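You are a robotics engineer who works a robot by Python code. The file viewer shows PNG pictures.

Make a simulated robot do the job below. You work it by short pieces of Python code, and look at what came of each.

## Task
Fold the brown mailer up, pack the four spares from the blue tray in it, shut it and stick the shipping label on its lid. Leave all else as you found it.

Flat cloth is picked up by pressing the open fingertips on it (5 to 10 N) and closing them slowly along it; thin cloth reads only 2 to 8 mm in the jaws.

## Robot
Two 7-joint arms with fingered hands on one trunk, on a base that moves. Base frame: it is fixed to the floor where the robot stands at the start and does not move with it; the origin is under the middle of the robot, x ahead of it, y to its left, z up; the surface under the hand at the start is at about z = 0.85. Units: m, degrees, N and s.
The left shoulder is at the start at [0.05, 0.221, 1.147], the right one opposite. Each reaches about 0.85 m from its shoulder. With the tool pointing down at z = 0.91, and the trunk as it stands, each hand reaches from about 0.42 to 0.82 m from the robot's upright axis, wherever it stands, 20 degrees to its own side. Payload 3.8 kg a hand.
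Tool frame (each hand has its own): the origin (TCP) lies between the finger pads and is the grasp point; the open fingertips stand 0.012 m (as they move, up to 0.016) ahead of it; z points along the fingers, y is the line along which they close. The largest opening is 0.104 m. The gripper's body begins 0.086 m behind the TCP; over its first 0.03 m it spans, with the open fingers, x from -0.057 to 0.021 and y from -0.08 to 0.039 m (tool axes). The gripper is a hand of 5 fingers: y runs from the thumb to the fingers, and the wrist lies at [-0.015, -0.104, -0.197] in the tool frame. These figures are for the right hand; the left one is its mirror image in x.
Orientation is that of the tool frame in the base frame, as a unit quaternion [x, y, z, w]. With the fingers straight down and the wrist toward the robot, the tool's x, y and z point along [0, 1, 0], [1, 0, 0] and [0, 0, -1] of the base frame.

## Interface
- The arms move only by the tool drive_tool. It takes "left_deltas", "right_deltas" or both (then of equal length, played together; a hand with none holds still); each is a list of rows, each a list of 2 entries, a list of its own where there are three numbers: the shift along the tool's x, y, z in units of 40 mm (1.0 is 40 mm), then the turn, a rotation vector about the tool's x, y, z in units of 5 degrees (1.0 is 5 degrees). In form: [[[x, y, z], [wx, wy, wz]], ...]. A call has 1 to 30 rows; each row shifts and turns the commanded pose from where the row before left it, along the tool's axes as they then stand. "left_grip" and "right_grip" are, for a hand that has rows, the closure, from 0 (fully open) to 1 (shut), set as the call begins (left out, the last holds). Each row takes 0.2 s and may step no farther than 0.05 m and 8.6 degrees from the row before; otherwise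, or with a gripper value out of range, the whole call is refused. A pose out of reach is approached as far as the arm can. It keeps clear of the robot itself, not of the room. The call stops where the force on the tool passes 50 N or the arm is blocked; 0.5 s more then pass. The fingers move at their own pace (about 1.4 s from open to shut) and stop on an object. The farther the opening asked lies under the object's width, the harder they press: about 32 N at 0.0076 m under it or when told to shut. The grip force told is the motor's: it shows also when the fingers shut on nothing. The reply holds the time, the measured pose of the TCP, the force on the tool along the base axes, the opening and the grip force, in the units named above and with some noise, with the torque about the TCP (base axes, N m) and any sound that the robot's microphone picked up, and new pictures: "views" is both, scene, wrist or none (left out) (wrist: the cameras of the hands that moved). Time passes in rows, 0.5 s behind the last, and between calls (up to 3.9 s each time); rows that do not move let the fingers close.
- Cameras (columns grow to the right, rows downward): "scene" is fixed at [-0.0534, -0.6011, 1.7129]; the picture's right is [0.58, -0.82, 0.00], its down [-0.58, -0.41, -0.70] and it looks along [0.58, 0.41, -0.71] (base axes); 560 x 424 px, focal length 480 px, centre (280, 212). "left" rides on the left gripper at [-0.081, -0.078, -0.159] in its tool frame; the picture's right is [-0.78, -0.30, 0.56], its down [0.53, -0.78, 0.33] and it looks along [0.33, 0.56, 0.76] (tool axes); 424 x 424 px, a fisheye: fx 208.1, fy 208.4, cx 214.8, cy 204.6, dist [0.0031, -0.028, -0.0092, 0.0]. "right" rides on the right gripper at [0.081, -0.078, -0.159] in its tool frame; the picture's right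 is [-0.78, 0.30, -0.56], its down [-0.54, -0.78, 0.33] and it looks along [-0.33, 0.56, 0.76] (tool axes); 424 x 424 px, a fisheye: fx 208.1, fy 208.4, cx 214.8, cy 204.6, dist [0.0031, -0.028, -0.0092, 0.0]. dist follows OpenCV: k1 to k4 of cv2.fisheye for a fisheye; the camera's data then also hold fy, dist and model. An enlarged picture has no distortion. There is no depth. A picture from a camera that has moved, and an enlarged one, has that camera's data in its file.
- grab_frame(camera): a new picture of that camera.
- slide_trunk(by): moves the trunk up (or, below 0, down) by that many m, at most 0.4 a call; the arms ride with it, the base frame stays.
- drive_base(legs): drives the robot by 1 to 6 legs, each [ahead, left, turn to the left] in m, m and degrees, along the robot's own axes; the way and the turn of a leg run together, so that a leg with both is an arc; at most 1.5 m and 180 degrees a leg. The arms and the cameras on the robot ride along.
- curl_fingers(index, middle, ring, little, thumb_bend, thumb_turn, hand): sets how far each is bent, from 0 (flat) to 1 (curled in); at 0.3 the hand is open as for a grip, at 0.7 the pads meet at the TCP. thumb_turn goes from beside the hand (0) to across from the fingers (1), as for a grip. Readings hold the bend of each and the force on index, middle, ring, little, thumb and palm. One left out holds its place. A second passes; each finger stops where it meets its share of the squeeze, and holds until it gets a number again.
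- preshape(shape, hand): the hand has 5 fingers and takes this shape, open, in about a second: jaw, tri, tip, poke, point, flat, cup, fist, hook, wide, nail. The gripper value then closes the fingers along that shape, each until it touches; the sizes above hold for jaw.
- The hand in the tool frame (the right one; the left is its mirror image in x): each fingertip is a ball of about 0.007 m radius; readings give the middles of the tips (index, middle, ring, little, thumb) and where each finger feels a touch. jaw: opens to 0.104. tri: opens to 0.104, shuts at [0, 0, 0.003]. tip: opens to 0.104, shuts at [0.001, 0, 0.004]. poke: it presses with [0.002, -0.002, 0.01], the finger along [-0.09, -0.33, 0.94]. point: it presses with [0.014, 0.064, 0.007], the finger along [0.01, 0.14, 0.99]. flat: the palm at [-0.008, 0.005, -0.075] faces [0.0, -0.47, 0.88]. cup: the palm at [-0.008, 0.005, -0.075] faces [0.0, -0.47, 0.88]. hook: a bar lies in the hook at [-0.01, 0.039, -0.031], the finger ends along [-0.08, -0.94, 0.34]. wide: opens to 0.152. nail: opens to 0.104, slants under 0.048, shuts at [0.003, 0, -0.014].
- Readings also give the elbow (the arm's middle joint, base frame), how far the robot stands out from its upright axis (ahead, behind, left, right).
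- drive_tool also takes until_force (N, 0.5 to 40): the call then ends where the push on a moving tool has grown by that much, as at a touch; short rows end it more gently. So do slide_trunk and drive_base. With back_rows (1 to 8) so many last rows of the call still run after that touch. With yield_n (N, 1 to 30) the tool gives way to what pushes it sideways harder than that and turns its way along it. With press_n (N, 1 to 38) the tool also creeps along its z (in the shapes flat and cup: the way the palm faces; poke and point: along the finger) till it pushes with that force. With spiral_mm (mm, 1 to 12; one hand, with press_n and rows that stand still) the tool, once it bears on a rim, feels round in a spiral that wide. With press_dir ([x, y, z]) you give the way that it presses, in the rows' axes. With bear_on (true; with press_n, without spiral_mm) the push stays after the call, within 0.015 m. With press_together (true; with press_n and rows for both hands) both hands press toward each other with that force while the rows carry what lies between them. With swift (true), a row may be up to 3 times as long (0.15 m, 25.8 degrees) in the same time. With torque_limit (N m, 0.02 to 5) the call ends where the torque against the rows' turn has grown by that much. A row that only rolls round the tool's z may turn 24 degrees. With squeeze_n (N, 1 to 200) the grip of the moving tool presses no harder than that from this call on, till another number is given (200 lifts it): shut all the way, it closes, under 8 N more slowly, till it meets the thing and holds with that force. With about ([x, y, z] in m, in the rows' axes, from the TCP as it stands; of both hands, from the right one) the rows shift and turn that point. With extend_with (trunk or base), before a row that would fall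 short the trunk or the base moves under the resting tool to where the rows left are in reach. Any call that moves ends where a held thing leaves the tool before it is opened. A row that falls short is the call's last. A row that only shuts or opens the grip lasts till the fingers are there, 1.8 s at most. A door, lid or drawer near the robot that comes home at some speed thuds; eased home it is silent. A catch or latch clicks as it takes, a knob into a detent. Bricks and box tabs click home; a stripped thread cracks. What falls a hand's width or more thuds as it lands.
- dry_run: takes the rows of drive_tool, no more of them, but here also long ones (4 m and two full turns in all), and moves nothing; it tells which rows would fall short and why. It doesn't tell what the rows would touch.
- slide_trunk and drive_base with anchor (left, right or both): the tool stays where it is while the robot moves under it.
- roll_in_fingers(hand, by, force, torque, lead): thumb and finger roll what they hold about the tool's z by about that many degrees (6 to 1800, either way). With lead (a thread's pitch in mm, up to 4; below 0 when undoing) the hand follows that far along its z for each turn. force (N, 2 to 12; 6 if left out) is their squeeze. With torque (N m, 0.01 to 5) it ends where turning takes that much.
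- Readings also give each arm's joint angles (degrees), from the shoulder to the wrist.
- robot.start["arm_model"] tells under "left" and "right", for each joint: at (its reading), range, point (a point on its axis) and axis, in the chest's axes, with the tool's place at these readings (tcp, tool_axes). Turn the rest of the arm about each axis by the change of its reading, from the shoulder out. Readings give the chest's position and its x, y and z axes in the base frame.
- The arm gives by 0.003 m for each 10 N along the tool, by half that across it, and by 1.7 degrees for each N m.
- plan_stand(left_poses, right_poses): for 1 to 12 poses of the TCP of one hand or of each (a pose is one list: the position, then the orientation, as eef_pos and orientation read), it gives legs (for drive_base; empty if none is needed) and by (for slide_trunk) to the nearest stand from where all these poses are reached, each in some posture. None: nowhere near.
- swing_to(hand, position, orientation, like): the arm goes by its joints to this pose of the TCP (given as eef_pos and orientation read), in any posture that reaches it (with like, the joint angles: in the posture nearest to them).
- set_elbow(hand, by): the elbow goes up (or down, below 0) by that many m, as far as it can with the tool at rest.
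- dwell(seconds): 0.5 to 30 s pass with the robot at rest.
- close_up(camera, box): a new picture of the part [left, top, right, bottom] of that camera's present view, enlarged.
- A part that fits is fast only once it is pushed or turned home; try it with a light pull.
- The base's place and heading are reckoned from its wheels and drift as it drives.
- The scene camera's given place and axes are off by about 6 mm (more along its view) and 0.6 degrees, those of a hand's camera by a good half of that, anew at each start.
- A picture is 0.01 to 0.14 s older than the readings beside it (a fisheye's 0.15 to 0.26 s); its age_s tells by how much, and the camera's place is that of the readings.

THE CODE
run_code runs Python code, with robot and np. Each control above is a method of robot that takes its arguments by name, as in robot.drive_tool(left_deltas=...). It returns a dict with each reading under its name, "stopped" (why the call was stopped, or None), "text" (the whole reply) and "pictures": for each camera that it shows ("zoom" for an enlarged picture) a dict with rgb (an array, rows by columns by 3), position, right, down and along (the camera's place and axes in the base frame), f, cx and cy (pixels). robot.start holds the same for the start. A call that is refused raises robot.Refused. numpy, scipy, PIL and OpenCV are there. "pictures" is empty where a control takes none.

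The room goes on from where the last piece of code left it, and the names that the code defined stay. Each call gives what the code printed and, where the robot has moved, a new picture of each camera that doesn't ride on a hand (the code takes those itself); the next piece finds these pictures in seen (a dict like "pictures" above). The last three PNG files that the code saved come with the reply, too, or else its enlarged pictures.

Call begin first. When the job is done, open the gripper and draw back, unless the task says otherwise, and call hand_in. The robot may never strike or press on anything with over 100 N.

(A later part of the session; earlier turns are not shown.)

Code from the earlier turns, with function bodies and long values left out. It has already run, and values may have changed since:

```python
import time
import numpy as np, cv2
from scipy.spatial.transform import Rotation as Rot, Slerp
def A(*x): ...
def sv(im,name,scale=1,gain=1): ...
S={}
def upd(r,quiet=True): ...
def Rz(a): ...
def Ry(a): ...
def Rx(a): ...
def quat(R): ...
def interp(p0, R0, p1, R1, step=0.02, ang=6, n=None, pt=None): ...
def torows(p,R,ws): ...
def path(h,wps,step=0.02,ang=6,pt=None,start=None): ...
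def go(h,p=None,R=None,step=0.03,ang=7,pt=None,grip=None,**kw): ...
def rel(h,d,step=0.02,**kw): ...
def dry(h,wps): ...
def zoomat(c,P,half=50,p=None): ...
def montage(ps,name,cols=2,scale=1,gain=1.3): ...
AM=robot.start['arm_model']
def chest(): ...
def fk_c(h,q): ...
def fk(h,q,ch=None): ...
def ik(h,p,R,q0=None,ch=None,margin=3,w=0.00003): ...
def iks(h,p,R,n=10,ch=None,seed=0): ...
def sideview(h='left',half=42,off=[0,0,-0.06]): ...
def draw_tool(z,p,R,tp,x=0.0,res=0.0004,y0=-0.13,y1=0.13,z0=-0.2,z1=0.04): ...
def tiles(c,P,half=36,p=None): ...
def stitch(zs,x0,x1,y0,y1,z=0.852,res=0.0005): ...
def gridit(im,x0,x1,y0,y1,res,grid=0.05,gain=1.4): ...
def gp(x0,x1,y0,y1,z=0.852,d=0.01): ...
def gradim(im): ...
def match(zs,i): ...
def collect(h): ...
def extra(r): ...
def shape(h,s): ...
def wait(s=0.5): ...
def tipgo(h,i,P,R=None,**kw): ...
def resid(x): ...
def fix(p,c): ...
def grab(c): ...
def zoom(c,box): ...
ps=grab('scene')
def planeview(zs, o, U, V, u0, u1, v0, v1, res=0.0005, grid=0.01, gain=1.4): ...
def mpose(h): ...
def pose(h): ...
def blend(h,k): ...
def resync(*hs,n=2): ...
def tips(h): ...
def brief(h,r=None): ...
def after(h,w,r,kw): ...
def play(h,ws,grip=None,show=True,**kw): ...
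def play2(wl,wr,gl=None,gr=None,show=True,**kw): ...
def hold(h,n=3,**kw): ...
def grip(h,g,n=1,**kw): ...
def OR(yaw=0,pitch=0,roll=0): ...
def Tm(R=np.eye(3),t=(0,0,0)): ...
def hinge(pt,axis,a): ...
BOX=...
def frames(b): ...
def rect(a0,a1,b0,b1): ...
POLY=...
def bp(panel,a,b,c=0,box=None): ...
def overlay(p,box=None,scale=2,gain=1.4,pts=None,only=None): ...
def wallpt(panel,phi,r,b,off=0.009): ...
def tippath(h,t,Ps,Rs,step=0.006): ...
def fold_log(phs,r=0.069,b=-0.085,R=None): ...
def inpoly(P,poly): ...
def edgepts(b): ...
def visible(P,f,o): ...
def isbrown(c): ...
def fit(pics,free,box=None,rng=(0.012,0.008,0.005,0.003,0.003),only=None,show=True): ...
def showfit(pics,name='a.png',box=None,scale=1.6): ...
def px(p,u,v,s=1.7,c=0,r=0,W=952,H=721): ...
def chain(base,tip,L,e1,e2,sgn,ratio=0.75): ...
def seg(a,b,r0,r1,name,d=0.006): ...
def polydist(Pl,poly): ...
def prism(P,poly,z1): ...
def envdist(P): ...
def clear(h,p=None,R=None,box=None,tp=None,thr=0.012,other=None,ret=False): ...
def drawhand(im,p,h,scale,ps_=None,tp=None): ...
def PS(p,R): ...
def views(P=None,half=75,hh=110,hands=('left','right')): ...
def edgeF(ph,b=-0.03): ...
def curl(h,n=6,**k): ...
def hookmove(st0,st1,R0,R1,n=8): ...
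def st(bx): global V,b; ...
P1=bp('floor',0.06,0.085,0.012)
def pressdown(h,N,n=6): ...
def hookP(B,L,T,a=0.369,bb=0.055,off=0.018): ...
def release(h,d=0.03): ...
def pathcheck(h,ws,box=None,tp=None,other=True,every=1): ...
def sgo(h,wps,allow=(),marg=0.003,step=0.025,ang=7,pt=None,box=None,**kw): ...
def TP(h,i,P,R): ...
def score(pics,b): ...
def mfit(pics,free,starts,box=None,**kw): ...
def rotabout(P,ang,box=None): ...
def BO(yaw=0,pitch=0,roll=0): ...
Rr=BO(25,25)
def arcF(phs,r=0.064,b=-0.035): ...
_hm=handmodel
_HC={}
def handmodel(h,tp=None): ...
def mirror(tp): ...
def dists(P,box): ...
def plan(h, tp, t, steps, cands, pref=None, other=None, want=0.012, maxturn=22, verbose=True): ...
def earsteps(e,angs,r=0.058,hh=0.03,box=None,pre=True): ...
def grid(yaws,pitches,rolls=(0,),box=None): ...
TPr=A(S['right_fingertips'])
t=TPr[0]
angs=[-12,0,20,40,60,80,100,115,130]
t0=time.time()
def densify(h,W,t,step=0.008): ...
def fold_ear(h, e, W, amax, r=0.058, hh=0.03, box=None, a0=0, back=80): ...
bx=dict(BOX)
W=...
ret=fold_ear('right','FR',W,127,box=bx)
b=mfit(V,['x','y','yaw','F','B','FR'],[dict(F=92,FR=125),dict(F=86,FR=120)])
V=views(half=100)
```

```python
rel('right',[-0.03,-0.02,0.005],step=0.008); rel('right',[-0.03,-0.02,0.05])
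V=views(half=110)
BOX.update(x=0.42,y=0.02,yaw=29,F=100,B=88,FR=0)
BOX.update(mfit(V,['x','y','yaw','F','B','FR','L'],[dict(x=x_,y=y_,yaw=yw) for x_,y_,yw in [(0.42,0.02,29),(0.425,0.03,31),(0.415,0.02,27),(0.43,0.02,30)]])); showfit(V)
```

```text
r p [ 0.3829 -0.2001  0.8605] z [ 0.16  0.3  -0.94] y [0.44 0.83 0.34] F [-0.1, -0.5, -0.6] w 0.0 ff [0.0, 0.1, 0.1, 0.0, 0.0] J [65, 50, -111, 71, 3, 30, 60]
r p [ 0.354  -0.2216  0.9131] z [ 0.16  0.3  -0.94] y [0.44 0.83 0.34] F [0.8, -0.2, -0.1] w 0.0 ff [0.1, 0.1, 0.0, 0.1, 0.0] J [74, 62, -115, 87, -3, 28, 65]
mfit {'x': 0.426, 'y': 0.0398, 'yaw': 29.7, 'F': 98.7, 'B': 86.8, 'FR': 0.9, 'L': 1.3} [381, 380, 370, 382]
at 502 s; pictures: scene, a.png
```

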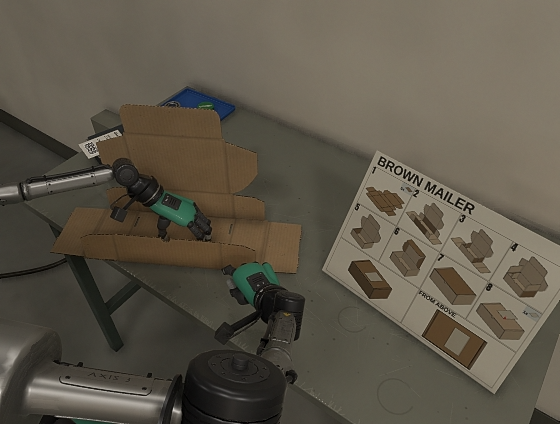

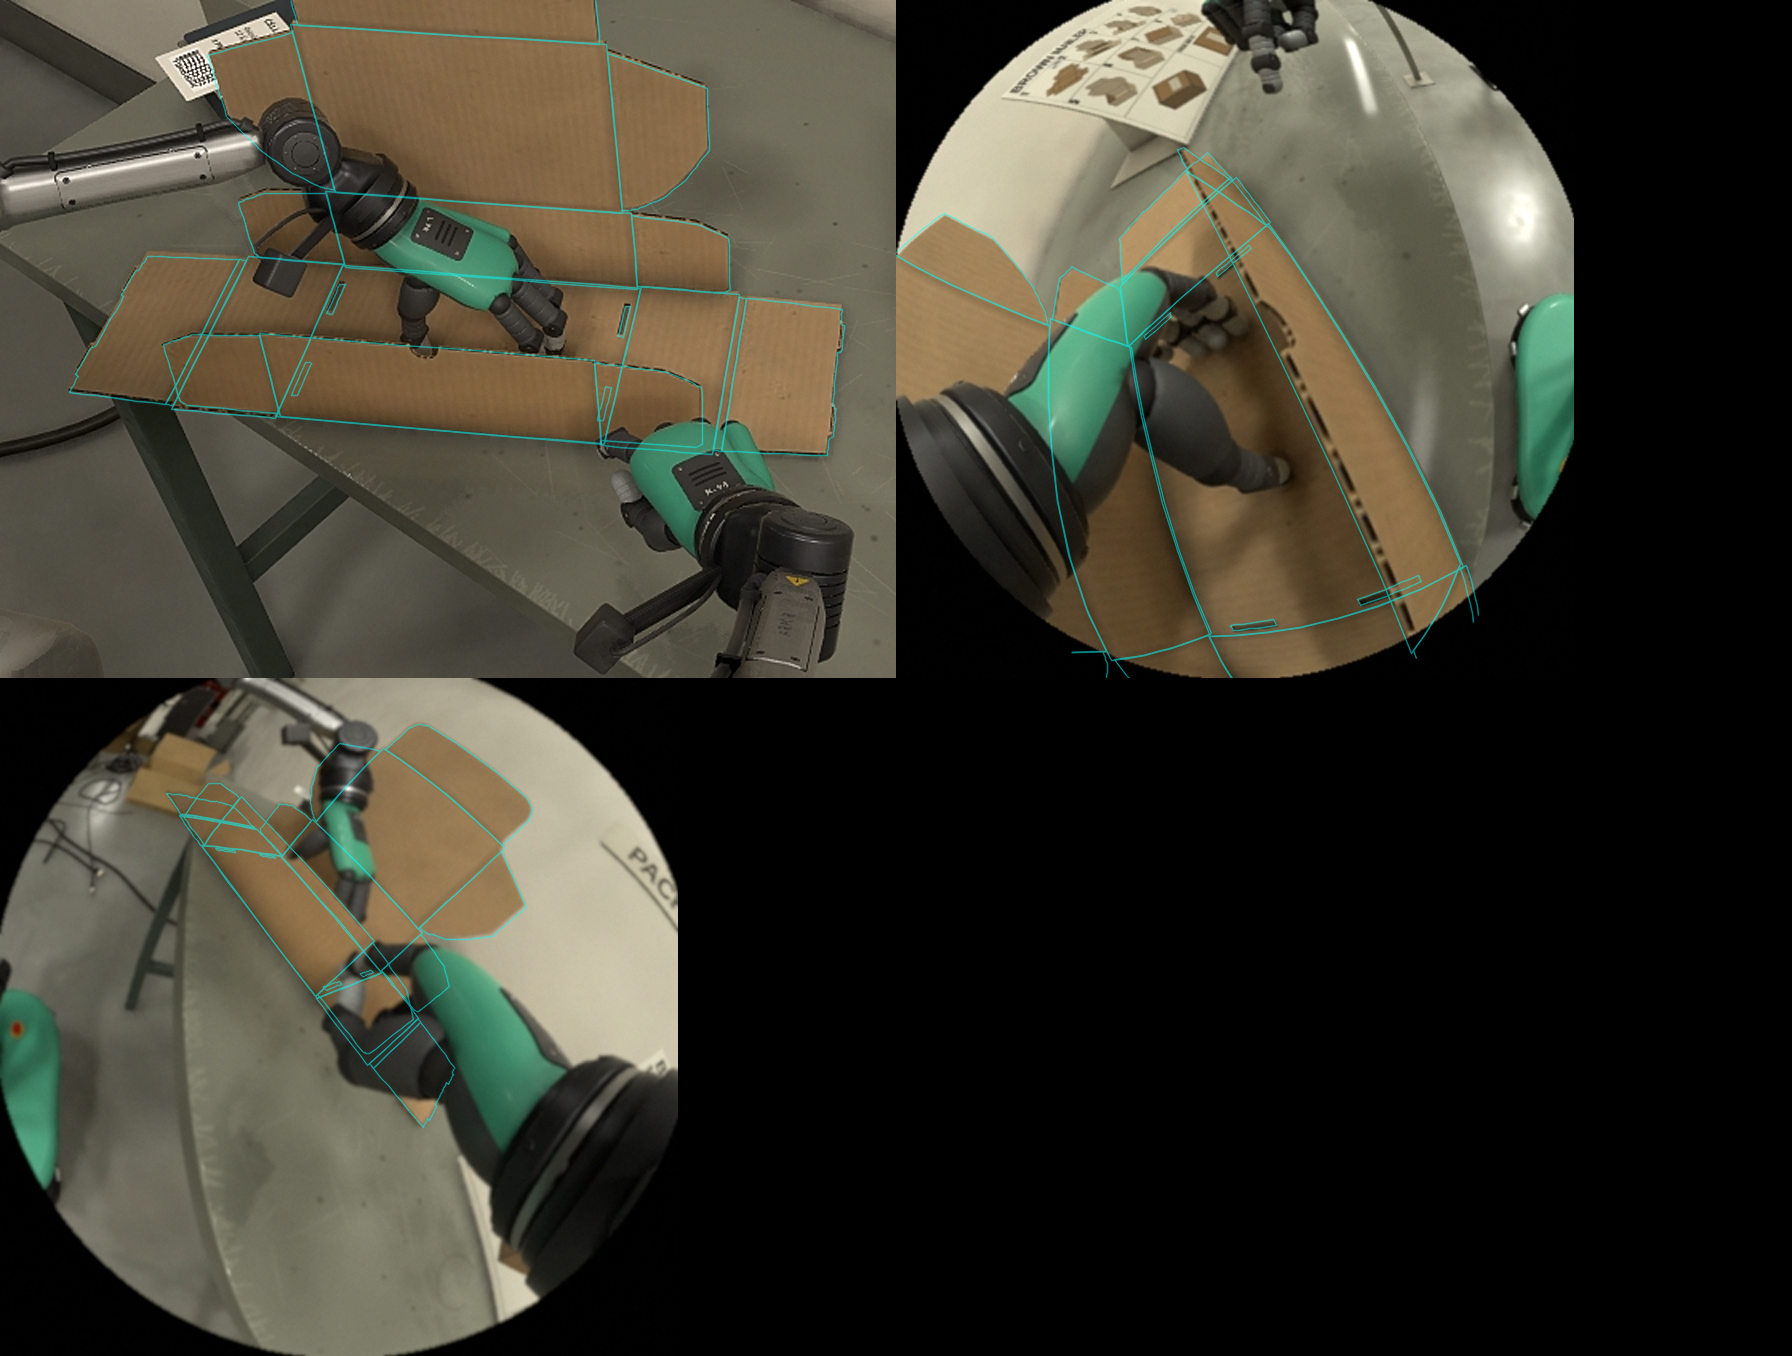

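```python
wait(1); brief('left'); print(S['left_touch'],S['left_fingertips'],S['left_wrist_torque']); print(tips('left'))
Ti=np.linalg.inv(frames(BOX)['floor']); print(tips('left')@Ti[:3,:3].T+Ti[:3,3])
montage([zoomat('left',tips('left')[1],35),zoomat('left',tips('left')[4],35),zoomat('right',bp('FR',-0.1,-0.16),60),zoomat('scene',bp('FR',-0.1,-0.16),30,ps)],'a.png',scale=1.6,gain=1.5)
```

```text
l p [0.4194 0.0134 0.8632] z [ 0.01 -0.01 -1.  ] y [ 0.46 -0.89  0.01] F [1.1, 2.2, 18.6] w 0.0774 ff [1.3, 8.8, 0.0, 0.0, 8.7] J [36, 13, -44, 64, 56, -54, -41]
[[-0.0096, 0.0492, 0.0119], [0.009, 0.045, 0.011], None, None, [-0.0003, -0.0557, 0.0104]] [[-0.0061, 0.0445, 0.0034], [0.0111, 0.0443, 0.003], [0.0272, 0.0472, 0.0006], [0.0427, 0.0472, -0.0147], [0.0029, -0.0501, 0.0018]] [0.1, -0.04, -0.08]
[[ 0.4343 -0.029   0.8603]
 [ 0.4495 -0.021   0.8608]
 [ 0.4651 -0.0163  0.8634]
 [ 0.4787 -0.0091  0.8788]
 [ 0.3992  0.0593  0.8608]]
[[-0.0269 -0.0638  0.0078]
 [-0.0098 -0.0644  0.0083]
 [ 0.0062 -0.068   0.0109]
 [ 0.0216 -0.0685  0.0263]
 [-0.0136  0.0303  0.0083]]
at 503 s; pictures: scene, a.png
```

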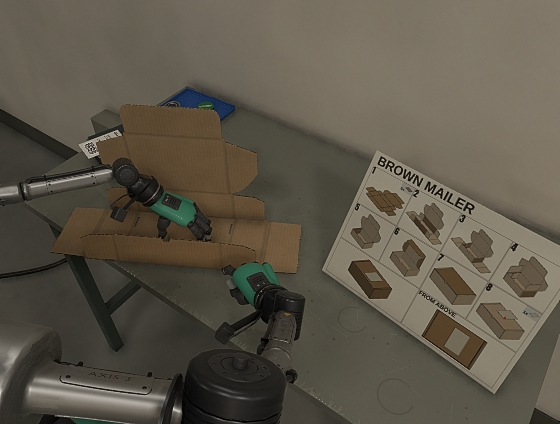

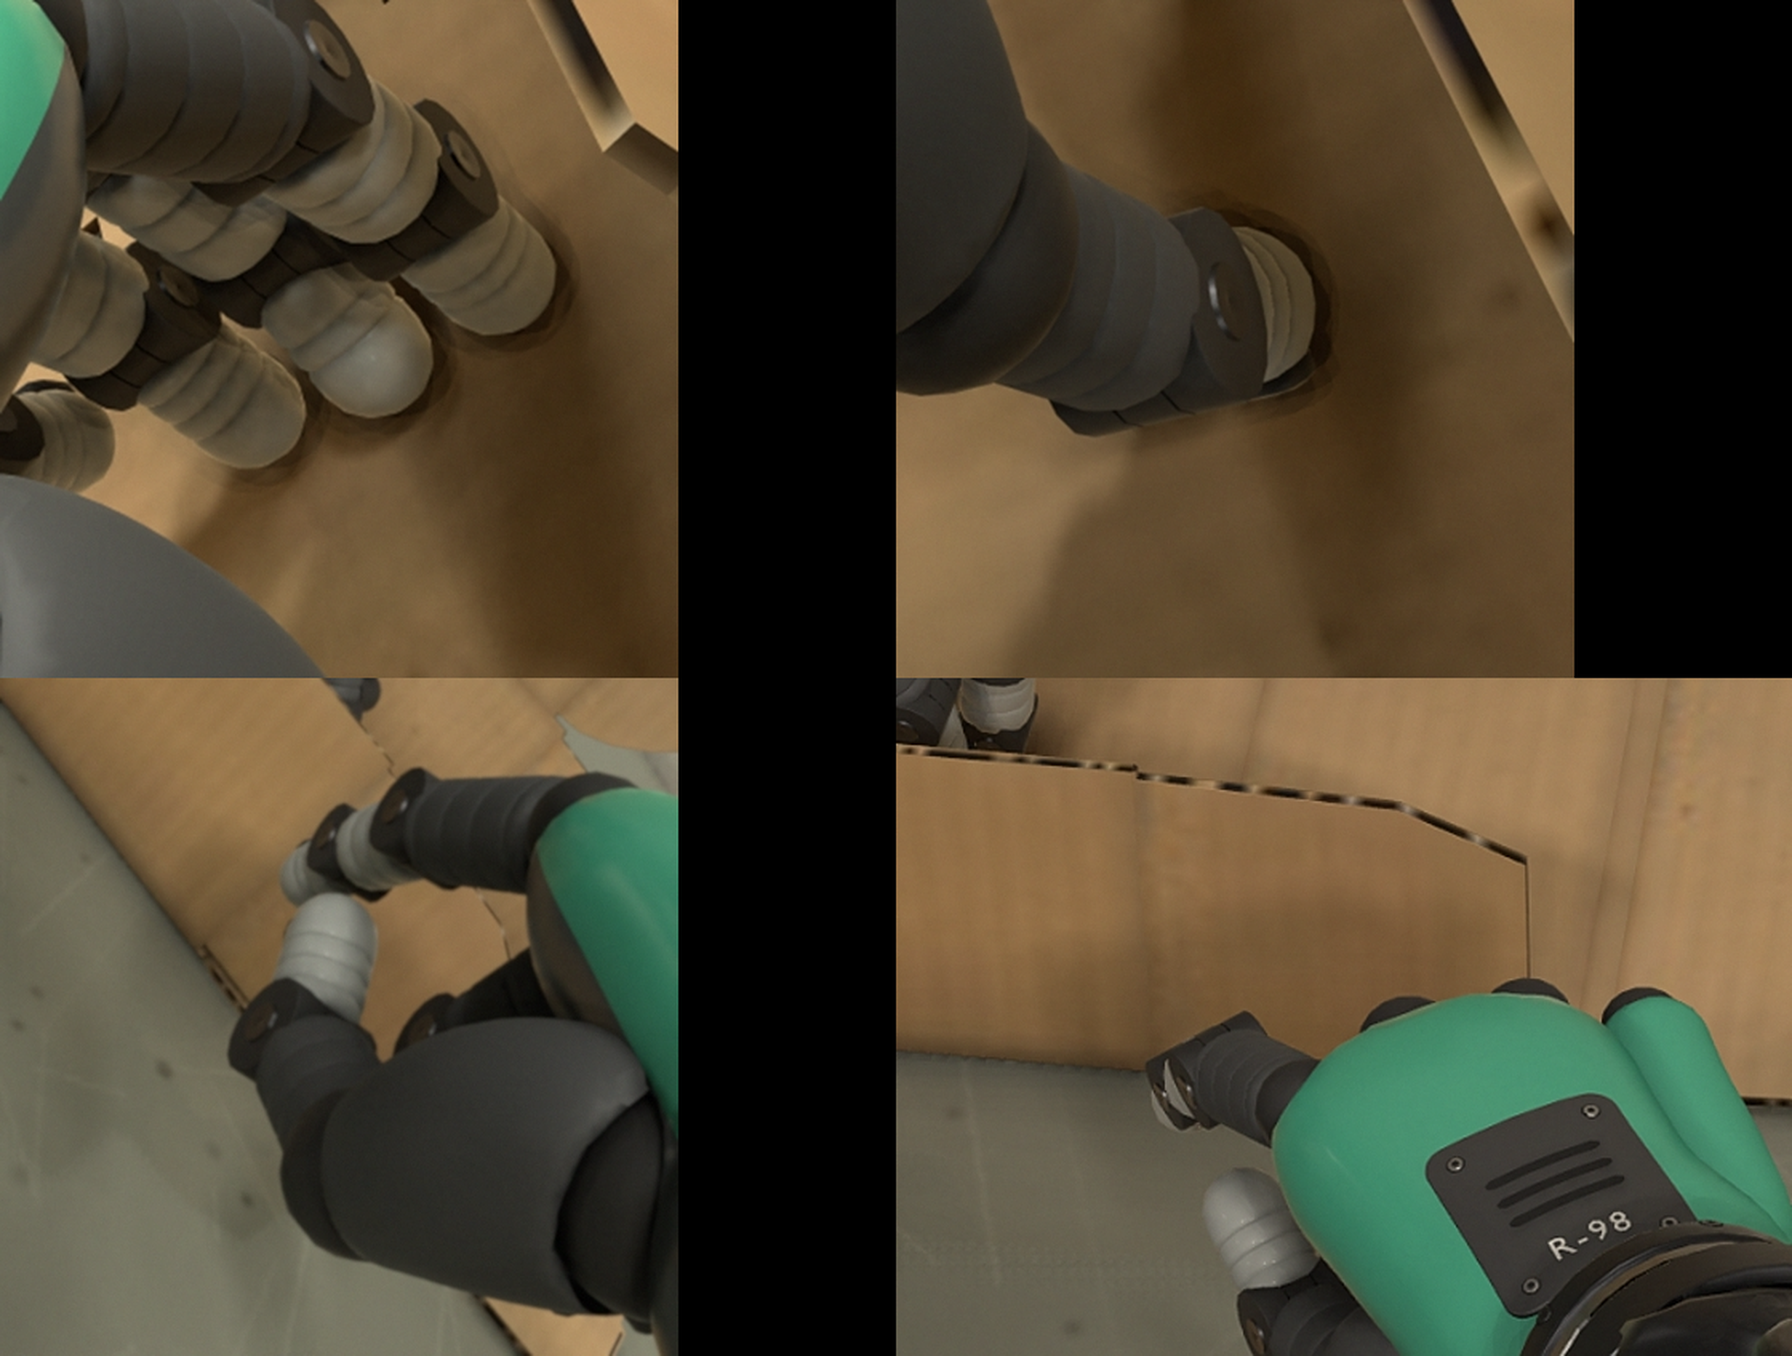

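```python
def release(h,d=0.03):
    p,R=pose(h); rows=torows(p,R,interp(p,R,p+A(0,0,0.016),R,n=4)); upd(robot.drive_tool(**{h+'_deltas':rows})); resync(h)
    if d>0: rel(h,[0,0,d],show=False)
release('left',0.015); grip('left',0.9)
Rl=BO(-80,0); piv=bp('floor',-0.02,0.095,0.016)
sgo('left',[(piv+A(0,0,0.01),Rl),(piv,Rl)],marg=0.001); pressdown('left',6)
shape('right','poke'); wait(1)
Rr=BO(60,0); tr=A(S['right_fingertips'][0]); P=bp('floor',-0.045,-0.105,0.014)
sgo('right',[(pose('right')[0]+A(0,0,0.06),None),TP('right',0,P+A(0,0,0.1),Rr),TP('right',0,P,Rr)])
P1=bp('floor',-0.0715,-0.105,0.014)
bx=dict(BOX); bx.update(rotabout(piv,-22)); print(bx['x'],bx['y'],clear('left',box=bx),'||',clear('right',P1-Rr@tr,Rr))
```

```text
l p [0.4154 0.0148 0.8809] z [-0. -0. -1.] y [ 0.46 -0.89  0.  ] F [0.2, 0.0, 0.5] w 0.0107 ff [0.0, 0.0, 0.0, 0.1, 0.0] J [36, 15, -44, 69, 55, -57, -38]
l p [0.3623 0.1105 0.8678] z [ 0. -0. -1.] y [ 0.64 -0.77  0.  ] F [0.2, 0.3, 0.5] w 0.0116 ff [0.2, 0.0, 0.0, 0.1, 0.0] J [19, 31, -37, 91, 50, -53, -24]
l p [0.3628 0.1096 0.8649] z [ 0.01  0.   -1.  ] y [ 0.64 -0.77  0.  ] F [-0.5, 0.1, 6.7] w 0.0095 ff [0.0, 0.1, 0.0, 0.0, 6.6] J [19, 31, -37, 90, 50, -53, -24]
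Traceback (most recent call last):
  File "code70", line 10, in <module>
    sgo('right',[(pose('right')[0]+A(0,0,0.06),None),TP('right',0,P+A(0,0,0.1),Rr),TP('right',0,P,Rr)])
    ~~~^^^^^^^^^^^^^^^^^^^^^^^^^^^^^^^^^^^^^^^^^^^^^^^^^^^^^^^^^^^^^^^^^^^^^^^^^^^^^^^^^^^^^^^^^^^^^^^^
  File "code60", line 14, in sgo
    if bad: raise RuntimeError('path not clear '+h+str(bad))
            ^^^^^^^^^^^^^^^^^^^^^^^^^^^^^^^^^^^^^^^^^^^^^^^^
RuntimeError: path not clear right{'F': (-9, 'th2', '12/14'), 'FR': (-10, 'th2', '13/14')}
at 513 s; pictures: scene
```

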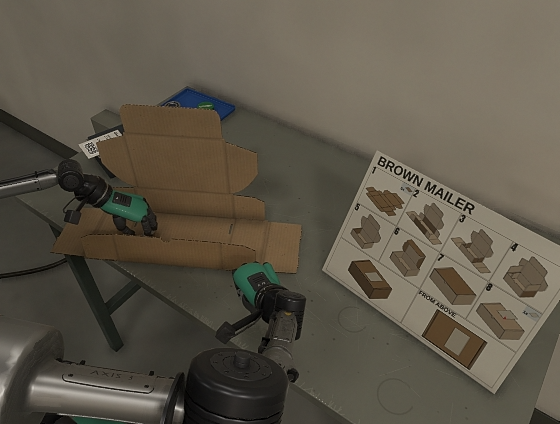

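```python
rel('right',[0,0,0.08],show=False)
shape('right','jaw'); grip('right',0.5)
def arcbox(piv,angs_,fn):
    out=[]
    for a_ in angs_:
        bx=dict(BOX); bx.update(rotabout(piv,a_)); out.append(fn(bx))
    return out,bx
piv=tips('left')[4]
tm=A(S['right_fingertips'][0])
def f_(bx,a=-0.0705,hh=0.028):
    R=OR(bx['yaw']+10,0); return (bp('floor',a,-0.095,hh,bx)-R@tm,R)
w0=f_(BOX,-0.05); print(clear('right',*w0,other=pose('left')))
sgo('right',[(w0[0]+A(0,0,0.09),w0[1]),w0],marg=0.002)
W_,bx=arcbox(piv,[0,-6,-12,-18,-23],f_)
play('right',path('right',W_,step=0.005,ang=3))
V=views(half=110); BOX.update(mfit(V,['x','y','yaw','F','B'],[dict(bx,F=90),dict(rotabout(piv,-18),F=85),dict(rotabout(piv,-21),F=95)])); showfit(V)
```

```text
r p [ 0.3559 -0.222   0.993 ] z [ 0.16  0.3  -0.94] y [0.44 0.83 0.34] F [0.3, 0.0, -0.1] w 0.0514 ff [0.0, 0.0, 0.0, 0.0, 0.0] J [92, 69, -124, 98, -14, 27, 82]

r p [ 0.4065 -0.0927  0.8843] z [-0. -0. -1.] y [ 0.77  0.64 -0.  ] F [-0.9, 0.3, 0.2] w 0.0515 ff [0.0, 0.1, 0.1, 0.0, 0.1] J [22, 21, -32, 85, -143, 58, 166]
  >> right hand out of reach, approached as far as the arm can: row 18 (row 18: joint 5, 7 at its end (1 is at the shoulder); short by 0.007 m and 2.0 degrees)
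r p [ 0.3339 -0.1066  0.8839] z [-0.    0.01 -1.  ] y [0.9  0.44 0.  ] F [1.3, 1.2, 0.2] w 0.0516 ff [1.4, 0.0, 0.0, 0.0, 0.1] J [0, 11, -17, 105, -164, 64, 172]
mfit {'x': 0.4061, 'y': 0.024, 'yaw': 17.5, 'F': 84.8, 'B': 84.7} [467, 466, 466]
at 526 s; pictures: scene, a.png
```

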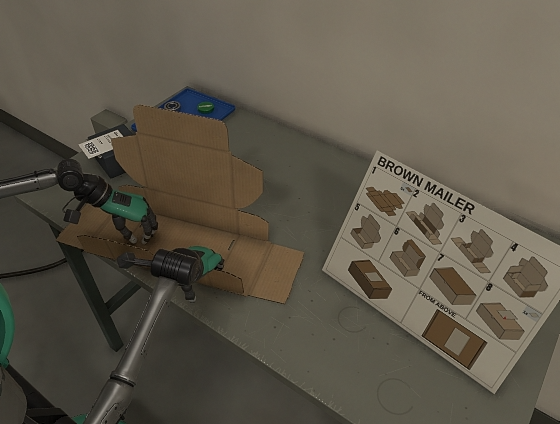

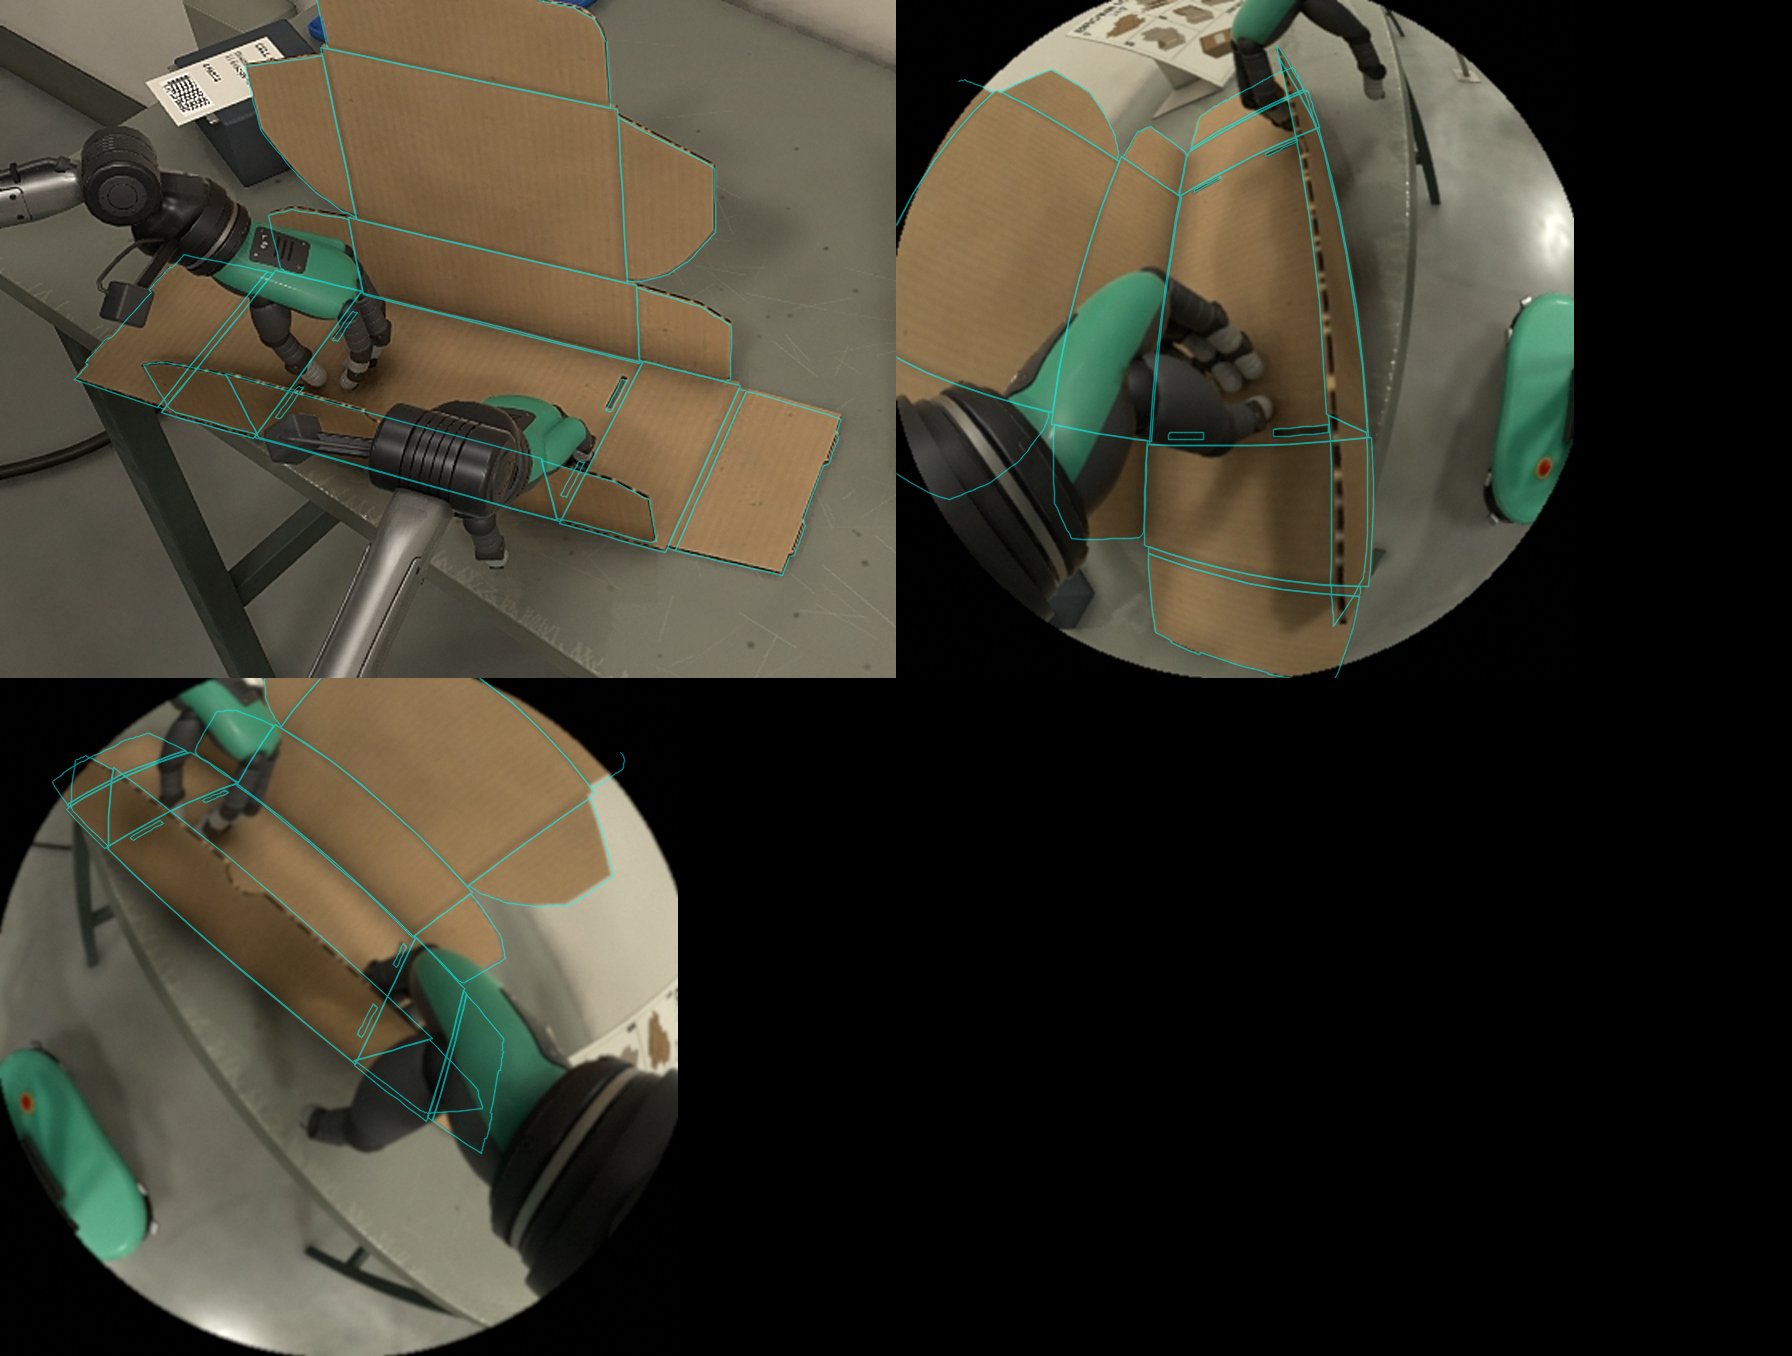

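```python
rel('right',[0.02,0.006,0.0],step=0.006); rel('right',[0,0,0.13])
go('right',[0.27,-0.22,1.08],OR(35,5))
def natural(h,p,R,q0=(15,40,-25,105,45,-60,-5)):
    q,e=ik(h,A(p),R,q0); print(np.round(q),e)
    r=upd(robot.swing_to(hand=h,position=list(map(float,p)),orientation=quat(R),like=q.tolist())); extra(r); resync(h); brief(h)
natural('right',[0.26,-0.24,1.08],OR(35,5))
V=views(half=110); BOX.update(mfit(V,['x','y','yaw','F','B','L'],[dict(F=90),dict(F=85)])); showfit(V)
```

```text
r p [ 0.354  -0.1004  0.8838] z [-0.    0.01 -1.  ] y [0.9  0.44 0.  ] F [0.1, 0.5, 0.4] w 0.0512 ff [0.0, 0.1, 0.1, 0.0, 0.2] J [4, 10, -17, 101, -164, 64, 172]
r p [ 0.3538 -0.1033  1.0158] z [-0.    0.02 -1.  ] y [0.89 0.45 0.  ] F [0.3, 0.4, -0.9] w 0.0515 ff [0.0, 0.0, 0.0, 0.0, 0.0] J [10, 6, -13, 116, -164, 87, 173]
r p [ 0.2694 -0.2174  1.0809] z [ 0.07  0.05 -1.  ] y [0.82 0.57 0.09] F [0.0, 0.5, -0.3] w 0.0515 ff [0.0, 0.0, 0.1, 0.0, 0.0] J [-2, 17, 12, 136, -137, 96, 159]
[-13.  42.  15. 137.  59. -77. -10.] 2.7068152825295996e-05
r p [ 0.2612 -0.2388  1.078 ] z [ 0.07  0.05 -1.  ] y [0.82 0.57 0.09] F [0.0, -0.3, 0.5] w 0.0515 ff [0.0, 0.0, 0.1, 0.1, 0.0] J [-13, 44, 14, 137, 60, -76, -9]
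mfit {'x': 0.4059, 'y': 0.0248, 'yaw': 17.4, 'F': 87.5, 'B': 84.9, 'L': 1.0} [485, 485]
at 537 s; pictures: scene, a.png
```

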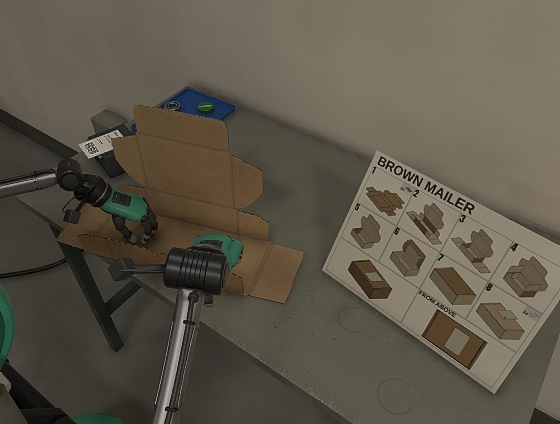

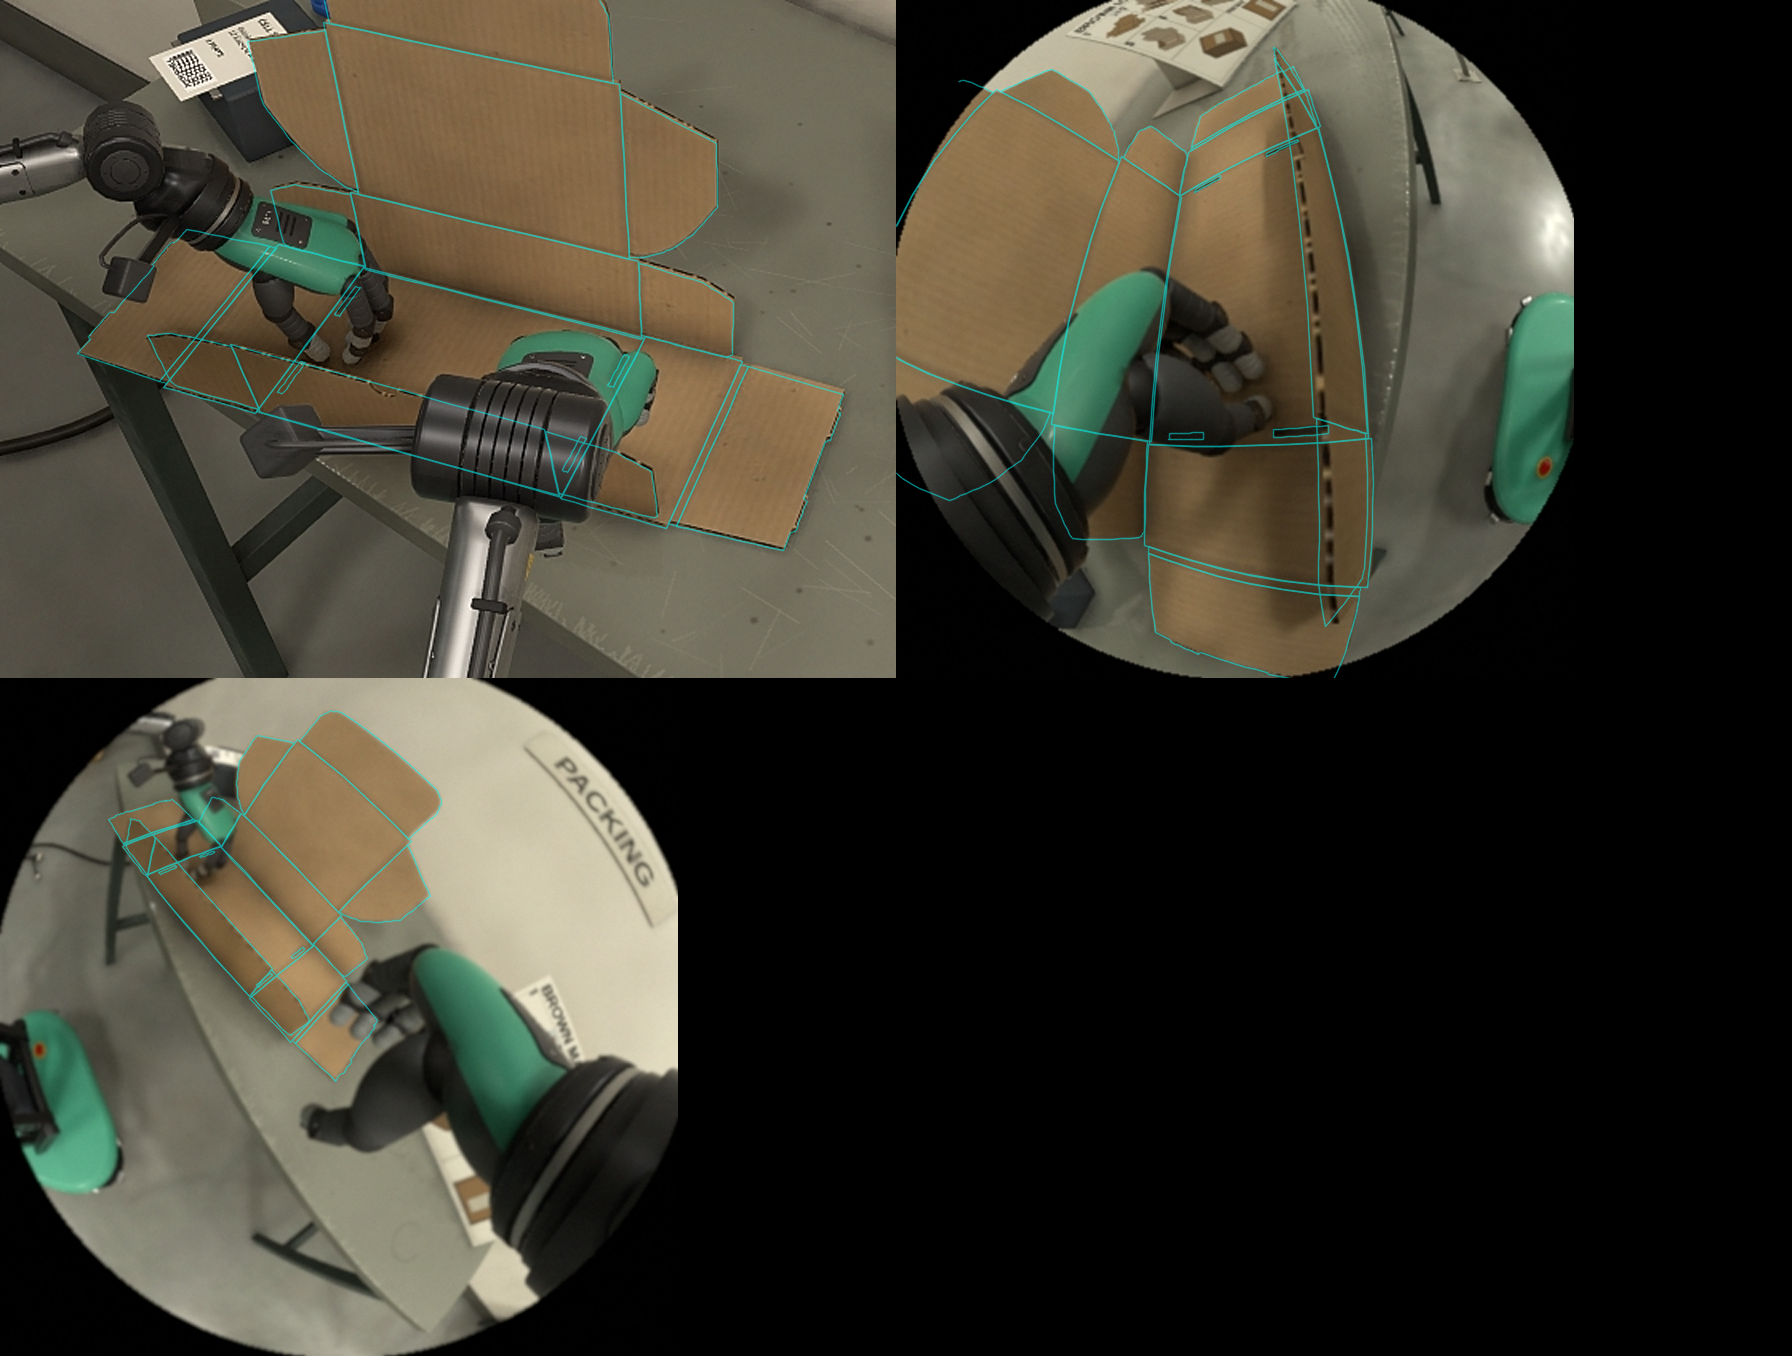

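```python
SCN=[np.eye(3),np.zeros(3)]
_fix0=fix
def fix(p,c):
    p=_fix0(p,c)
    if c=='scene':
        Rr_,t_=SCN; p['position']=Rr_@p['position']+t_
        for k in ('right','down','along'): p[k]=Rr_@p[k]
    return p
def reg_scene(V,free=('x','y','yaw')):
    global ps
    b1=fit(V[:1],list(free)); b2=fit(V[1:],list(free))
    Rr_=Rz(b2['yaw']-b1['yaw']); t_=A(b2['x'],b2['y'],0)-Rr_@A(b1['x'],b1['y'],0)
    SCN[0],SCN[1]=Rr_@SCN[0],Rr_@SCN[1]+t_; ps=grab('scene'); BOX.update(b2)
reg_scene(V)
release('left',0.015); grip('left',0.25)
Rl=BO(-80,0); pl_=bp('floor',0.012,-0.008,0.016)
sgo('left',[(pl_+A(0,0,0.015),Rl),(pl_,Rl)],marg=0.001); pressdown('left',22)
shape('right','point'); wait(1); TPr=A(S['right_fingertips']); t=TPr[0]
W=plan('right',TPr,t,earsteps('FR',angs,r=0.06,hh=0.024),grid(range(0,121,15),(0,10,20)),other=pose('left'),pref=lambda c:((c[1]-12)/15)**2)
sgo('right',[(W[0][0]+A(-0.03,0,0.08),W[0][1]),(W[0][0]+A(-0.02,0,0.0),W[0][1]),W[0]],step=0.02)
def earws(h,e,W,aa,r=0.06,hh=0.024,box=None):
    t=A(S[h+'_fingertips'][0]) if False else EART[h]; sl=Slerp(angs,Rot.from_matrix([w[1] for w in W]))
    return [(s[0]-R@t,R) for s,R in zip(earsteps(e,aa,r,hh,box),sl(np.clip(aa,angs[0],angs[-1])).as_matrix())]
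EART={'right':t}
for aa in ([0,5,10],[15,20],[25,30,35]):
    play('right',densify('right',earws('right','FR',W,aa),t))
V=views(half=100); b=mfit(V,['x','y','yaw','F','B','FR'],[dict(F=88,FR=30),dict(F=95,FR=15)]); showfit(V,box=b)
```

```text
fit {'x': 0.4068, 'y': 0.0243, 'yaw': 17.6} n 814 med 0.84
fit {'x': 0.4049, 'y': 0.0258, 'yaw': 17.3} n 1586 med 1.23
l p [0.362  0.1111 0.8904] z [ 0. -0. -1.] y [ 0.64 -0.77  0.  ] F [-0.3, -0.3, 0.6] w 0.0755 ff [0.1, 0.1, 0.1, 0.1, 0.0] J [20, 32, -36, 94, 50, -56, -21]
l p [0.4202 0.0206 0.8687] z [-0.01  0.   -1.  ] y [ 0.46 -0.89 -0.01] F [-0.1, 0.4, -0.8] w 0.0756 ff [0.0, 0.1, 0.0, 0.1, 0.1] J [36, 14, -44, 65, 55, -56, -39]
l p [0.4228 0.0186 0.8641] z [ 0.01 -0.01 -1.  ] y [ 0.47 -0.88  0.01] F [-2.3, 0.3, 23.1] w 0.0779 ff [0.0, 13.4, 0.0, 0.0, 9.9] J [36, 13, -43, 63, 56, -54, -41]
0 (45, 10, 0) 0.0 {}
1 (45, 10, 0) 0.0 {}
2 (60, 10, 0) 0.0 {}
3 (60, 10, 0) 0.0 {}
4 (60, 10, 0) 0.0 {}
5 (60, 10, 0) 0.0 {}
6 (60, 10, 0) 0.0 {}
7 (60, 10, 0) 0.0 {}
8 (60, 10, 0) 0.8 {'F': (12, 'th2'), 'FR': (9, 'th3')}
r p [ 0.3451 -0.2398  0.8648] z [ 0.09  0.15 -0.98] y [0.46 0.87 0.18] F [-0.4, -0.2, -0.3] w 0.0 ff [0.0, 0.1, 0.0, 0.0, 0.1] J [8, 33, -10, 82, 78, -64, -71]
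r p [ 0.3749 -0.2363  0.8655] z [ 0.07  0.16 -0.98] y [0.34 0.92 0.18] F [-1.3, -0.1, -0.5] w 0.0 ff [0.4, 0.0, 0.0, 0.0, 0.0] J [19, 30, -14, 70, 79, -70, -80]
r p [ 0.3928 -0.233   0.867 ] z [ 0.04  0.17 -0.99] y [0.21 0.96 0.17] F [-0.8, -0.6, -0.1] w 0.0962 ff [1.1, 0.0, 0.0, 0.0, 0.0] J [28, 28, -18, 58, 80, -76, -89]
r p [ 0.4052 -0.2242  0.8681] z [ 0.03  0.17 -0.99] y [0.21 0.96 0.17] F [-1.3, -1.5, -0.7] w 0.0 ff [1.5, 0.0, 0.0, 0.0, 0.0] J [31, 25, -19, 54, 79, -76, -89]
mfit {'x': 0.4048, 'y': 0.0244, 'yaw': 17.5, 'F': 93.1, 'B': 84.8, 'FR': 34.5} [414, 407]
at 556 s; pictures: scene, a.png
```

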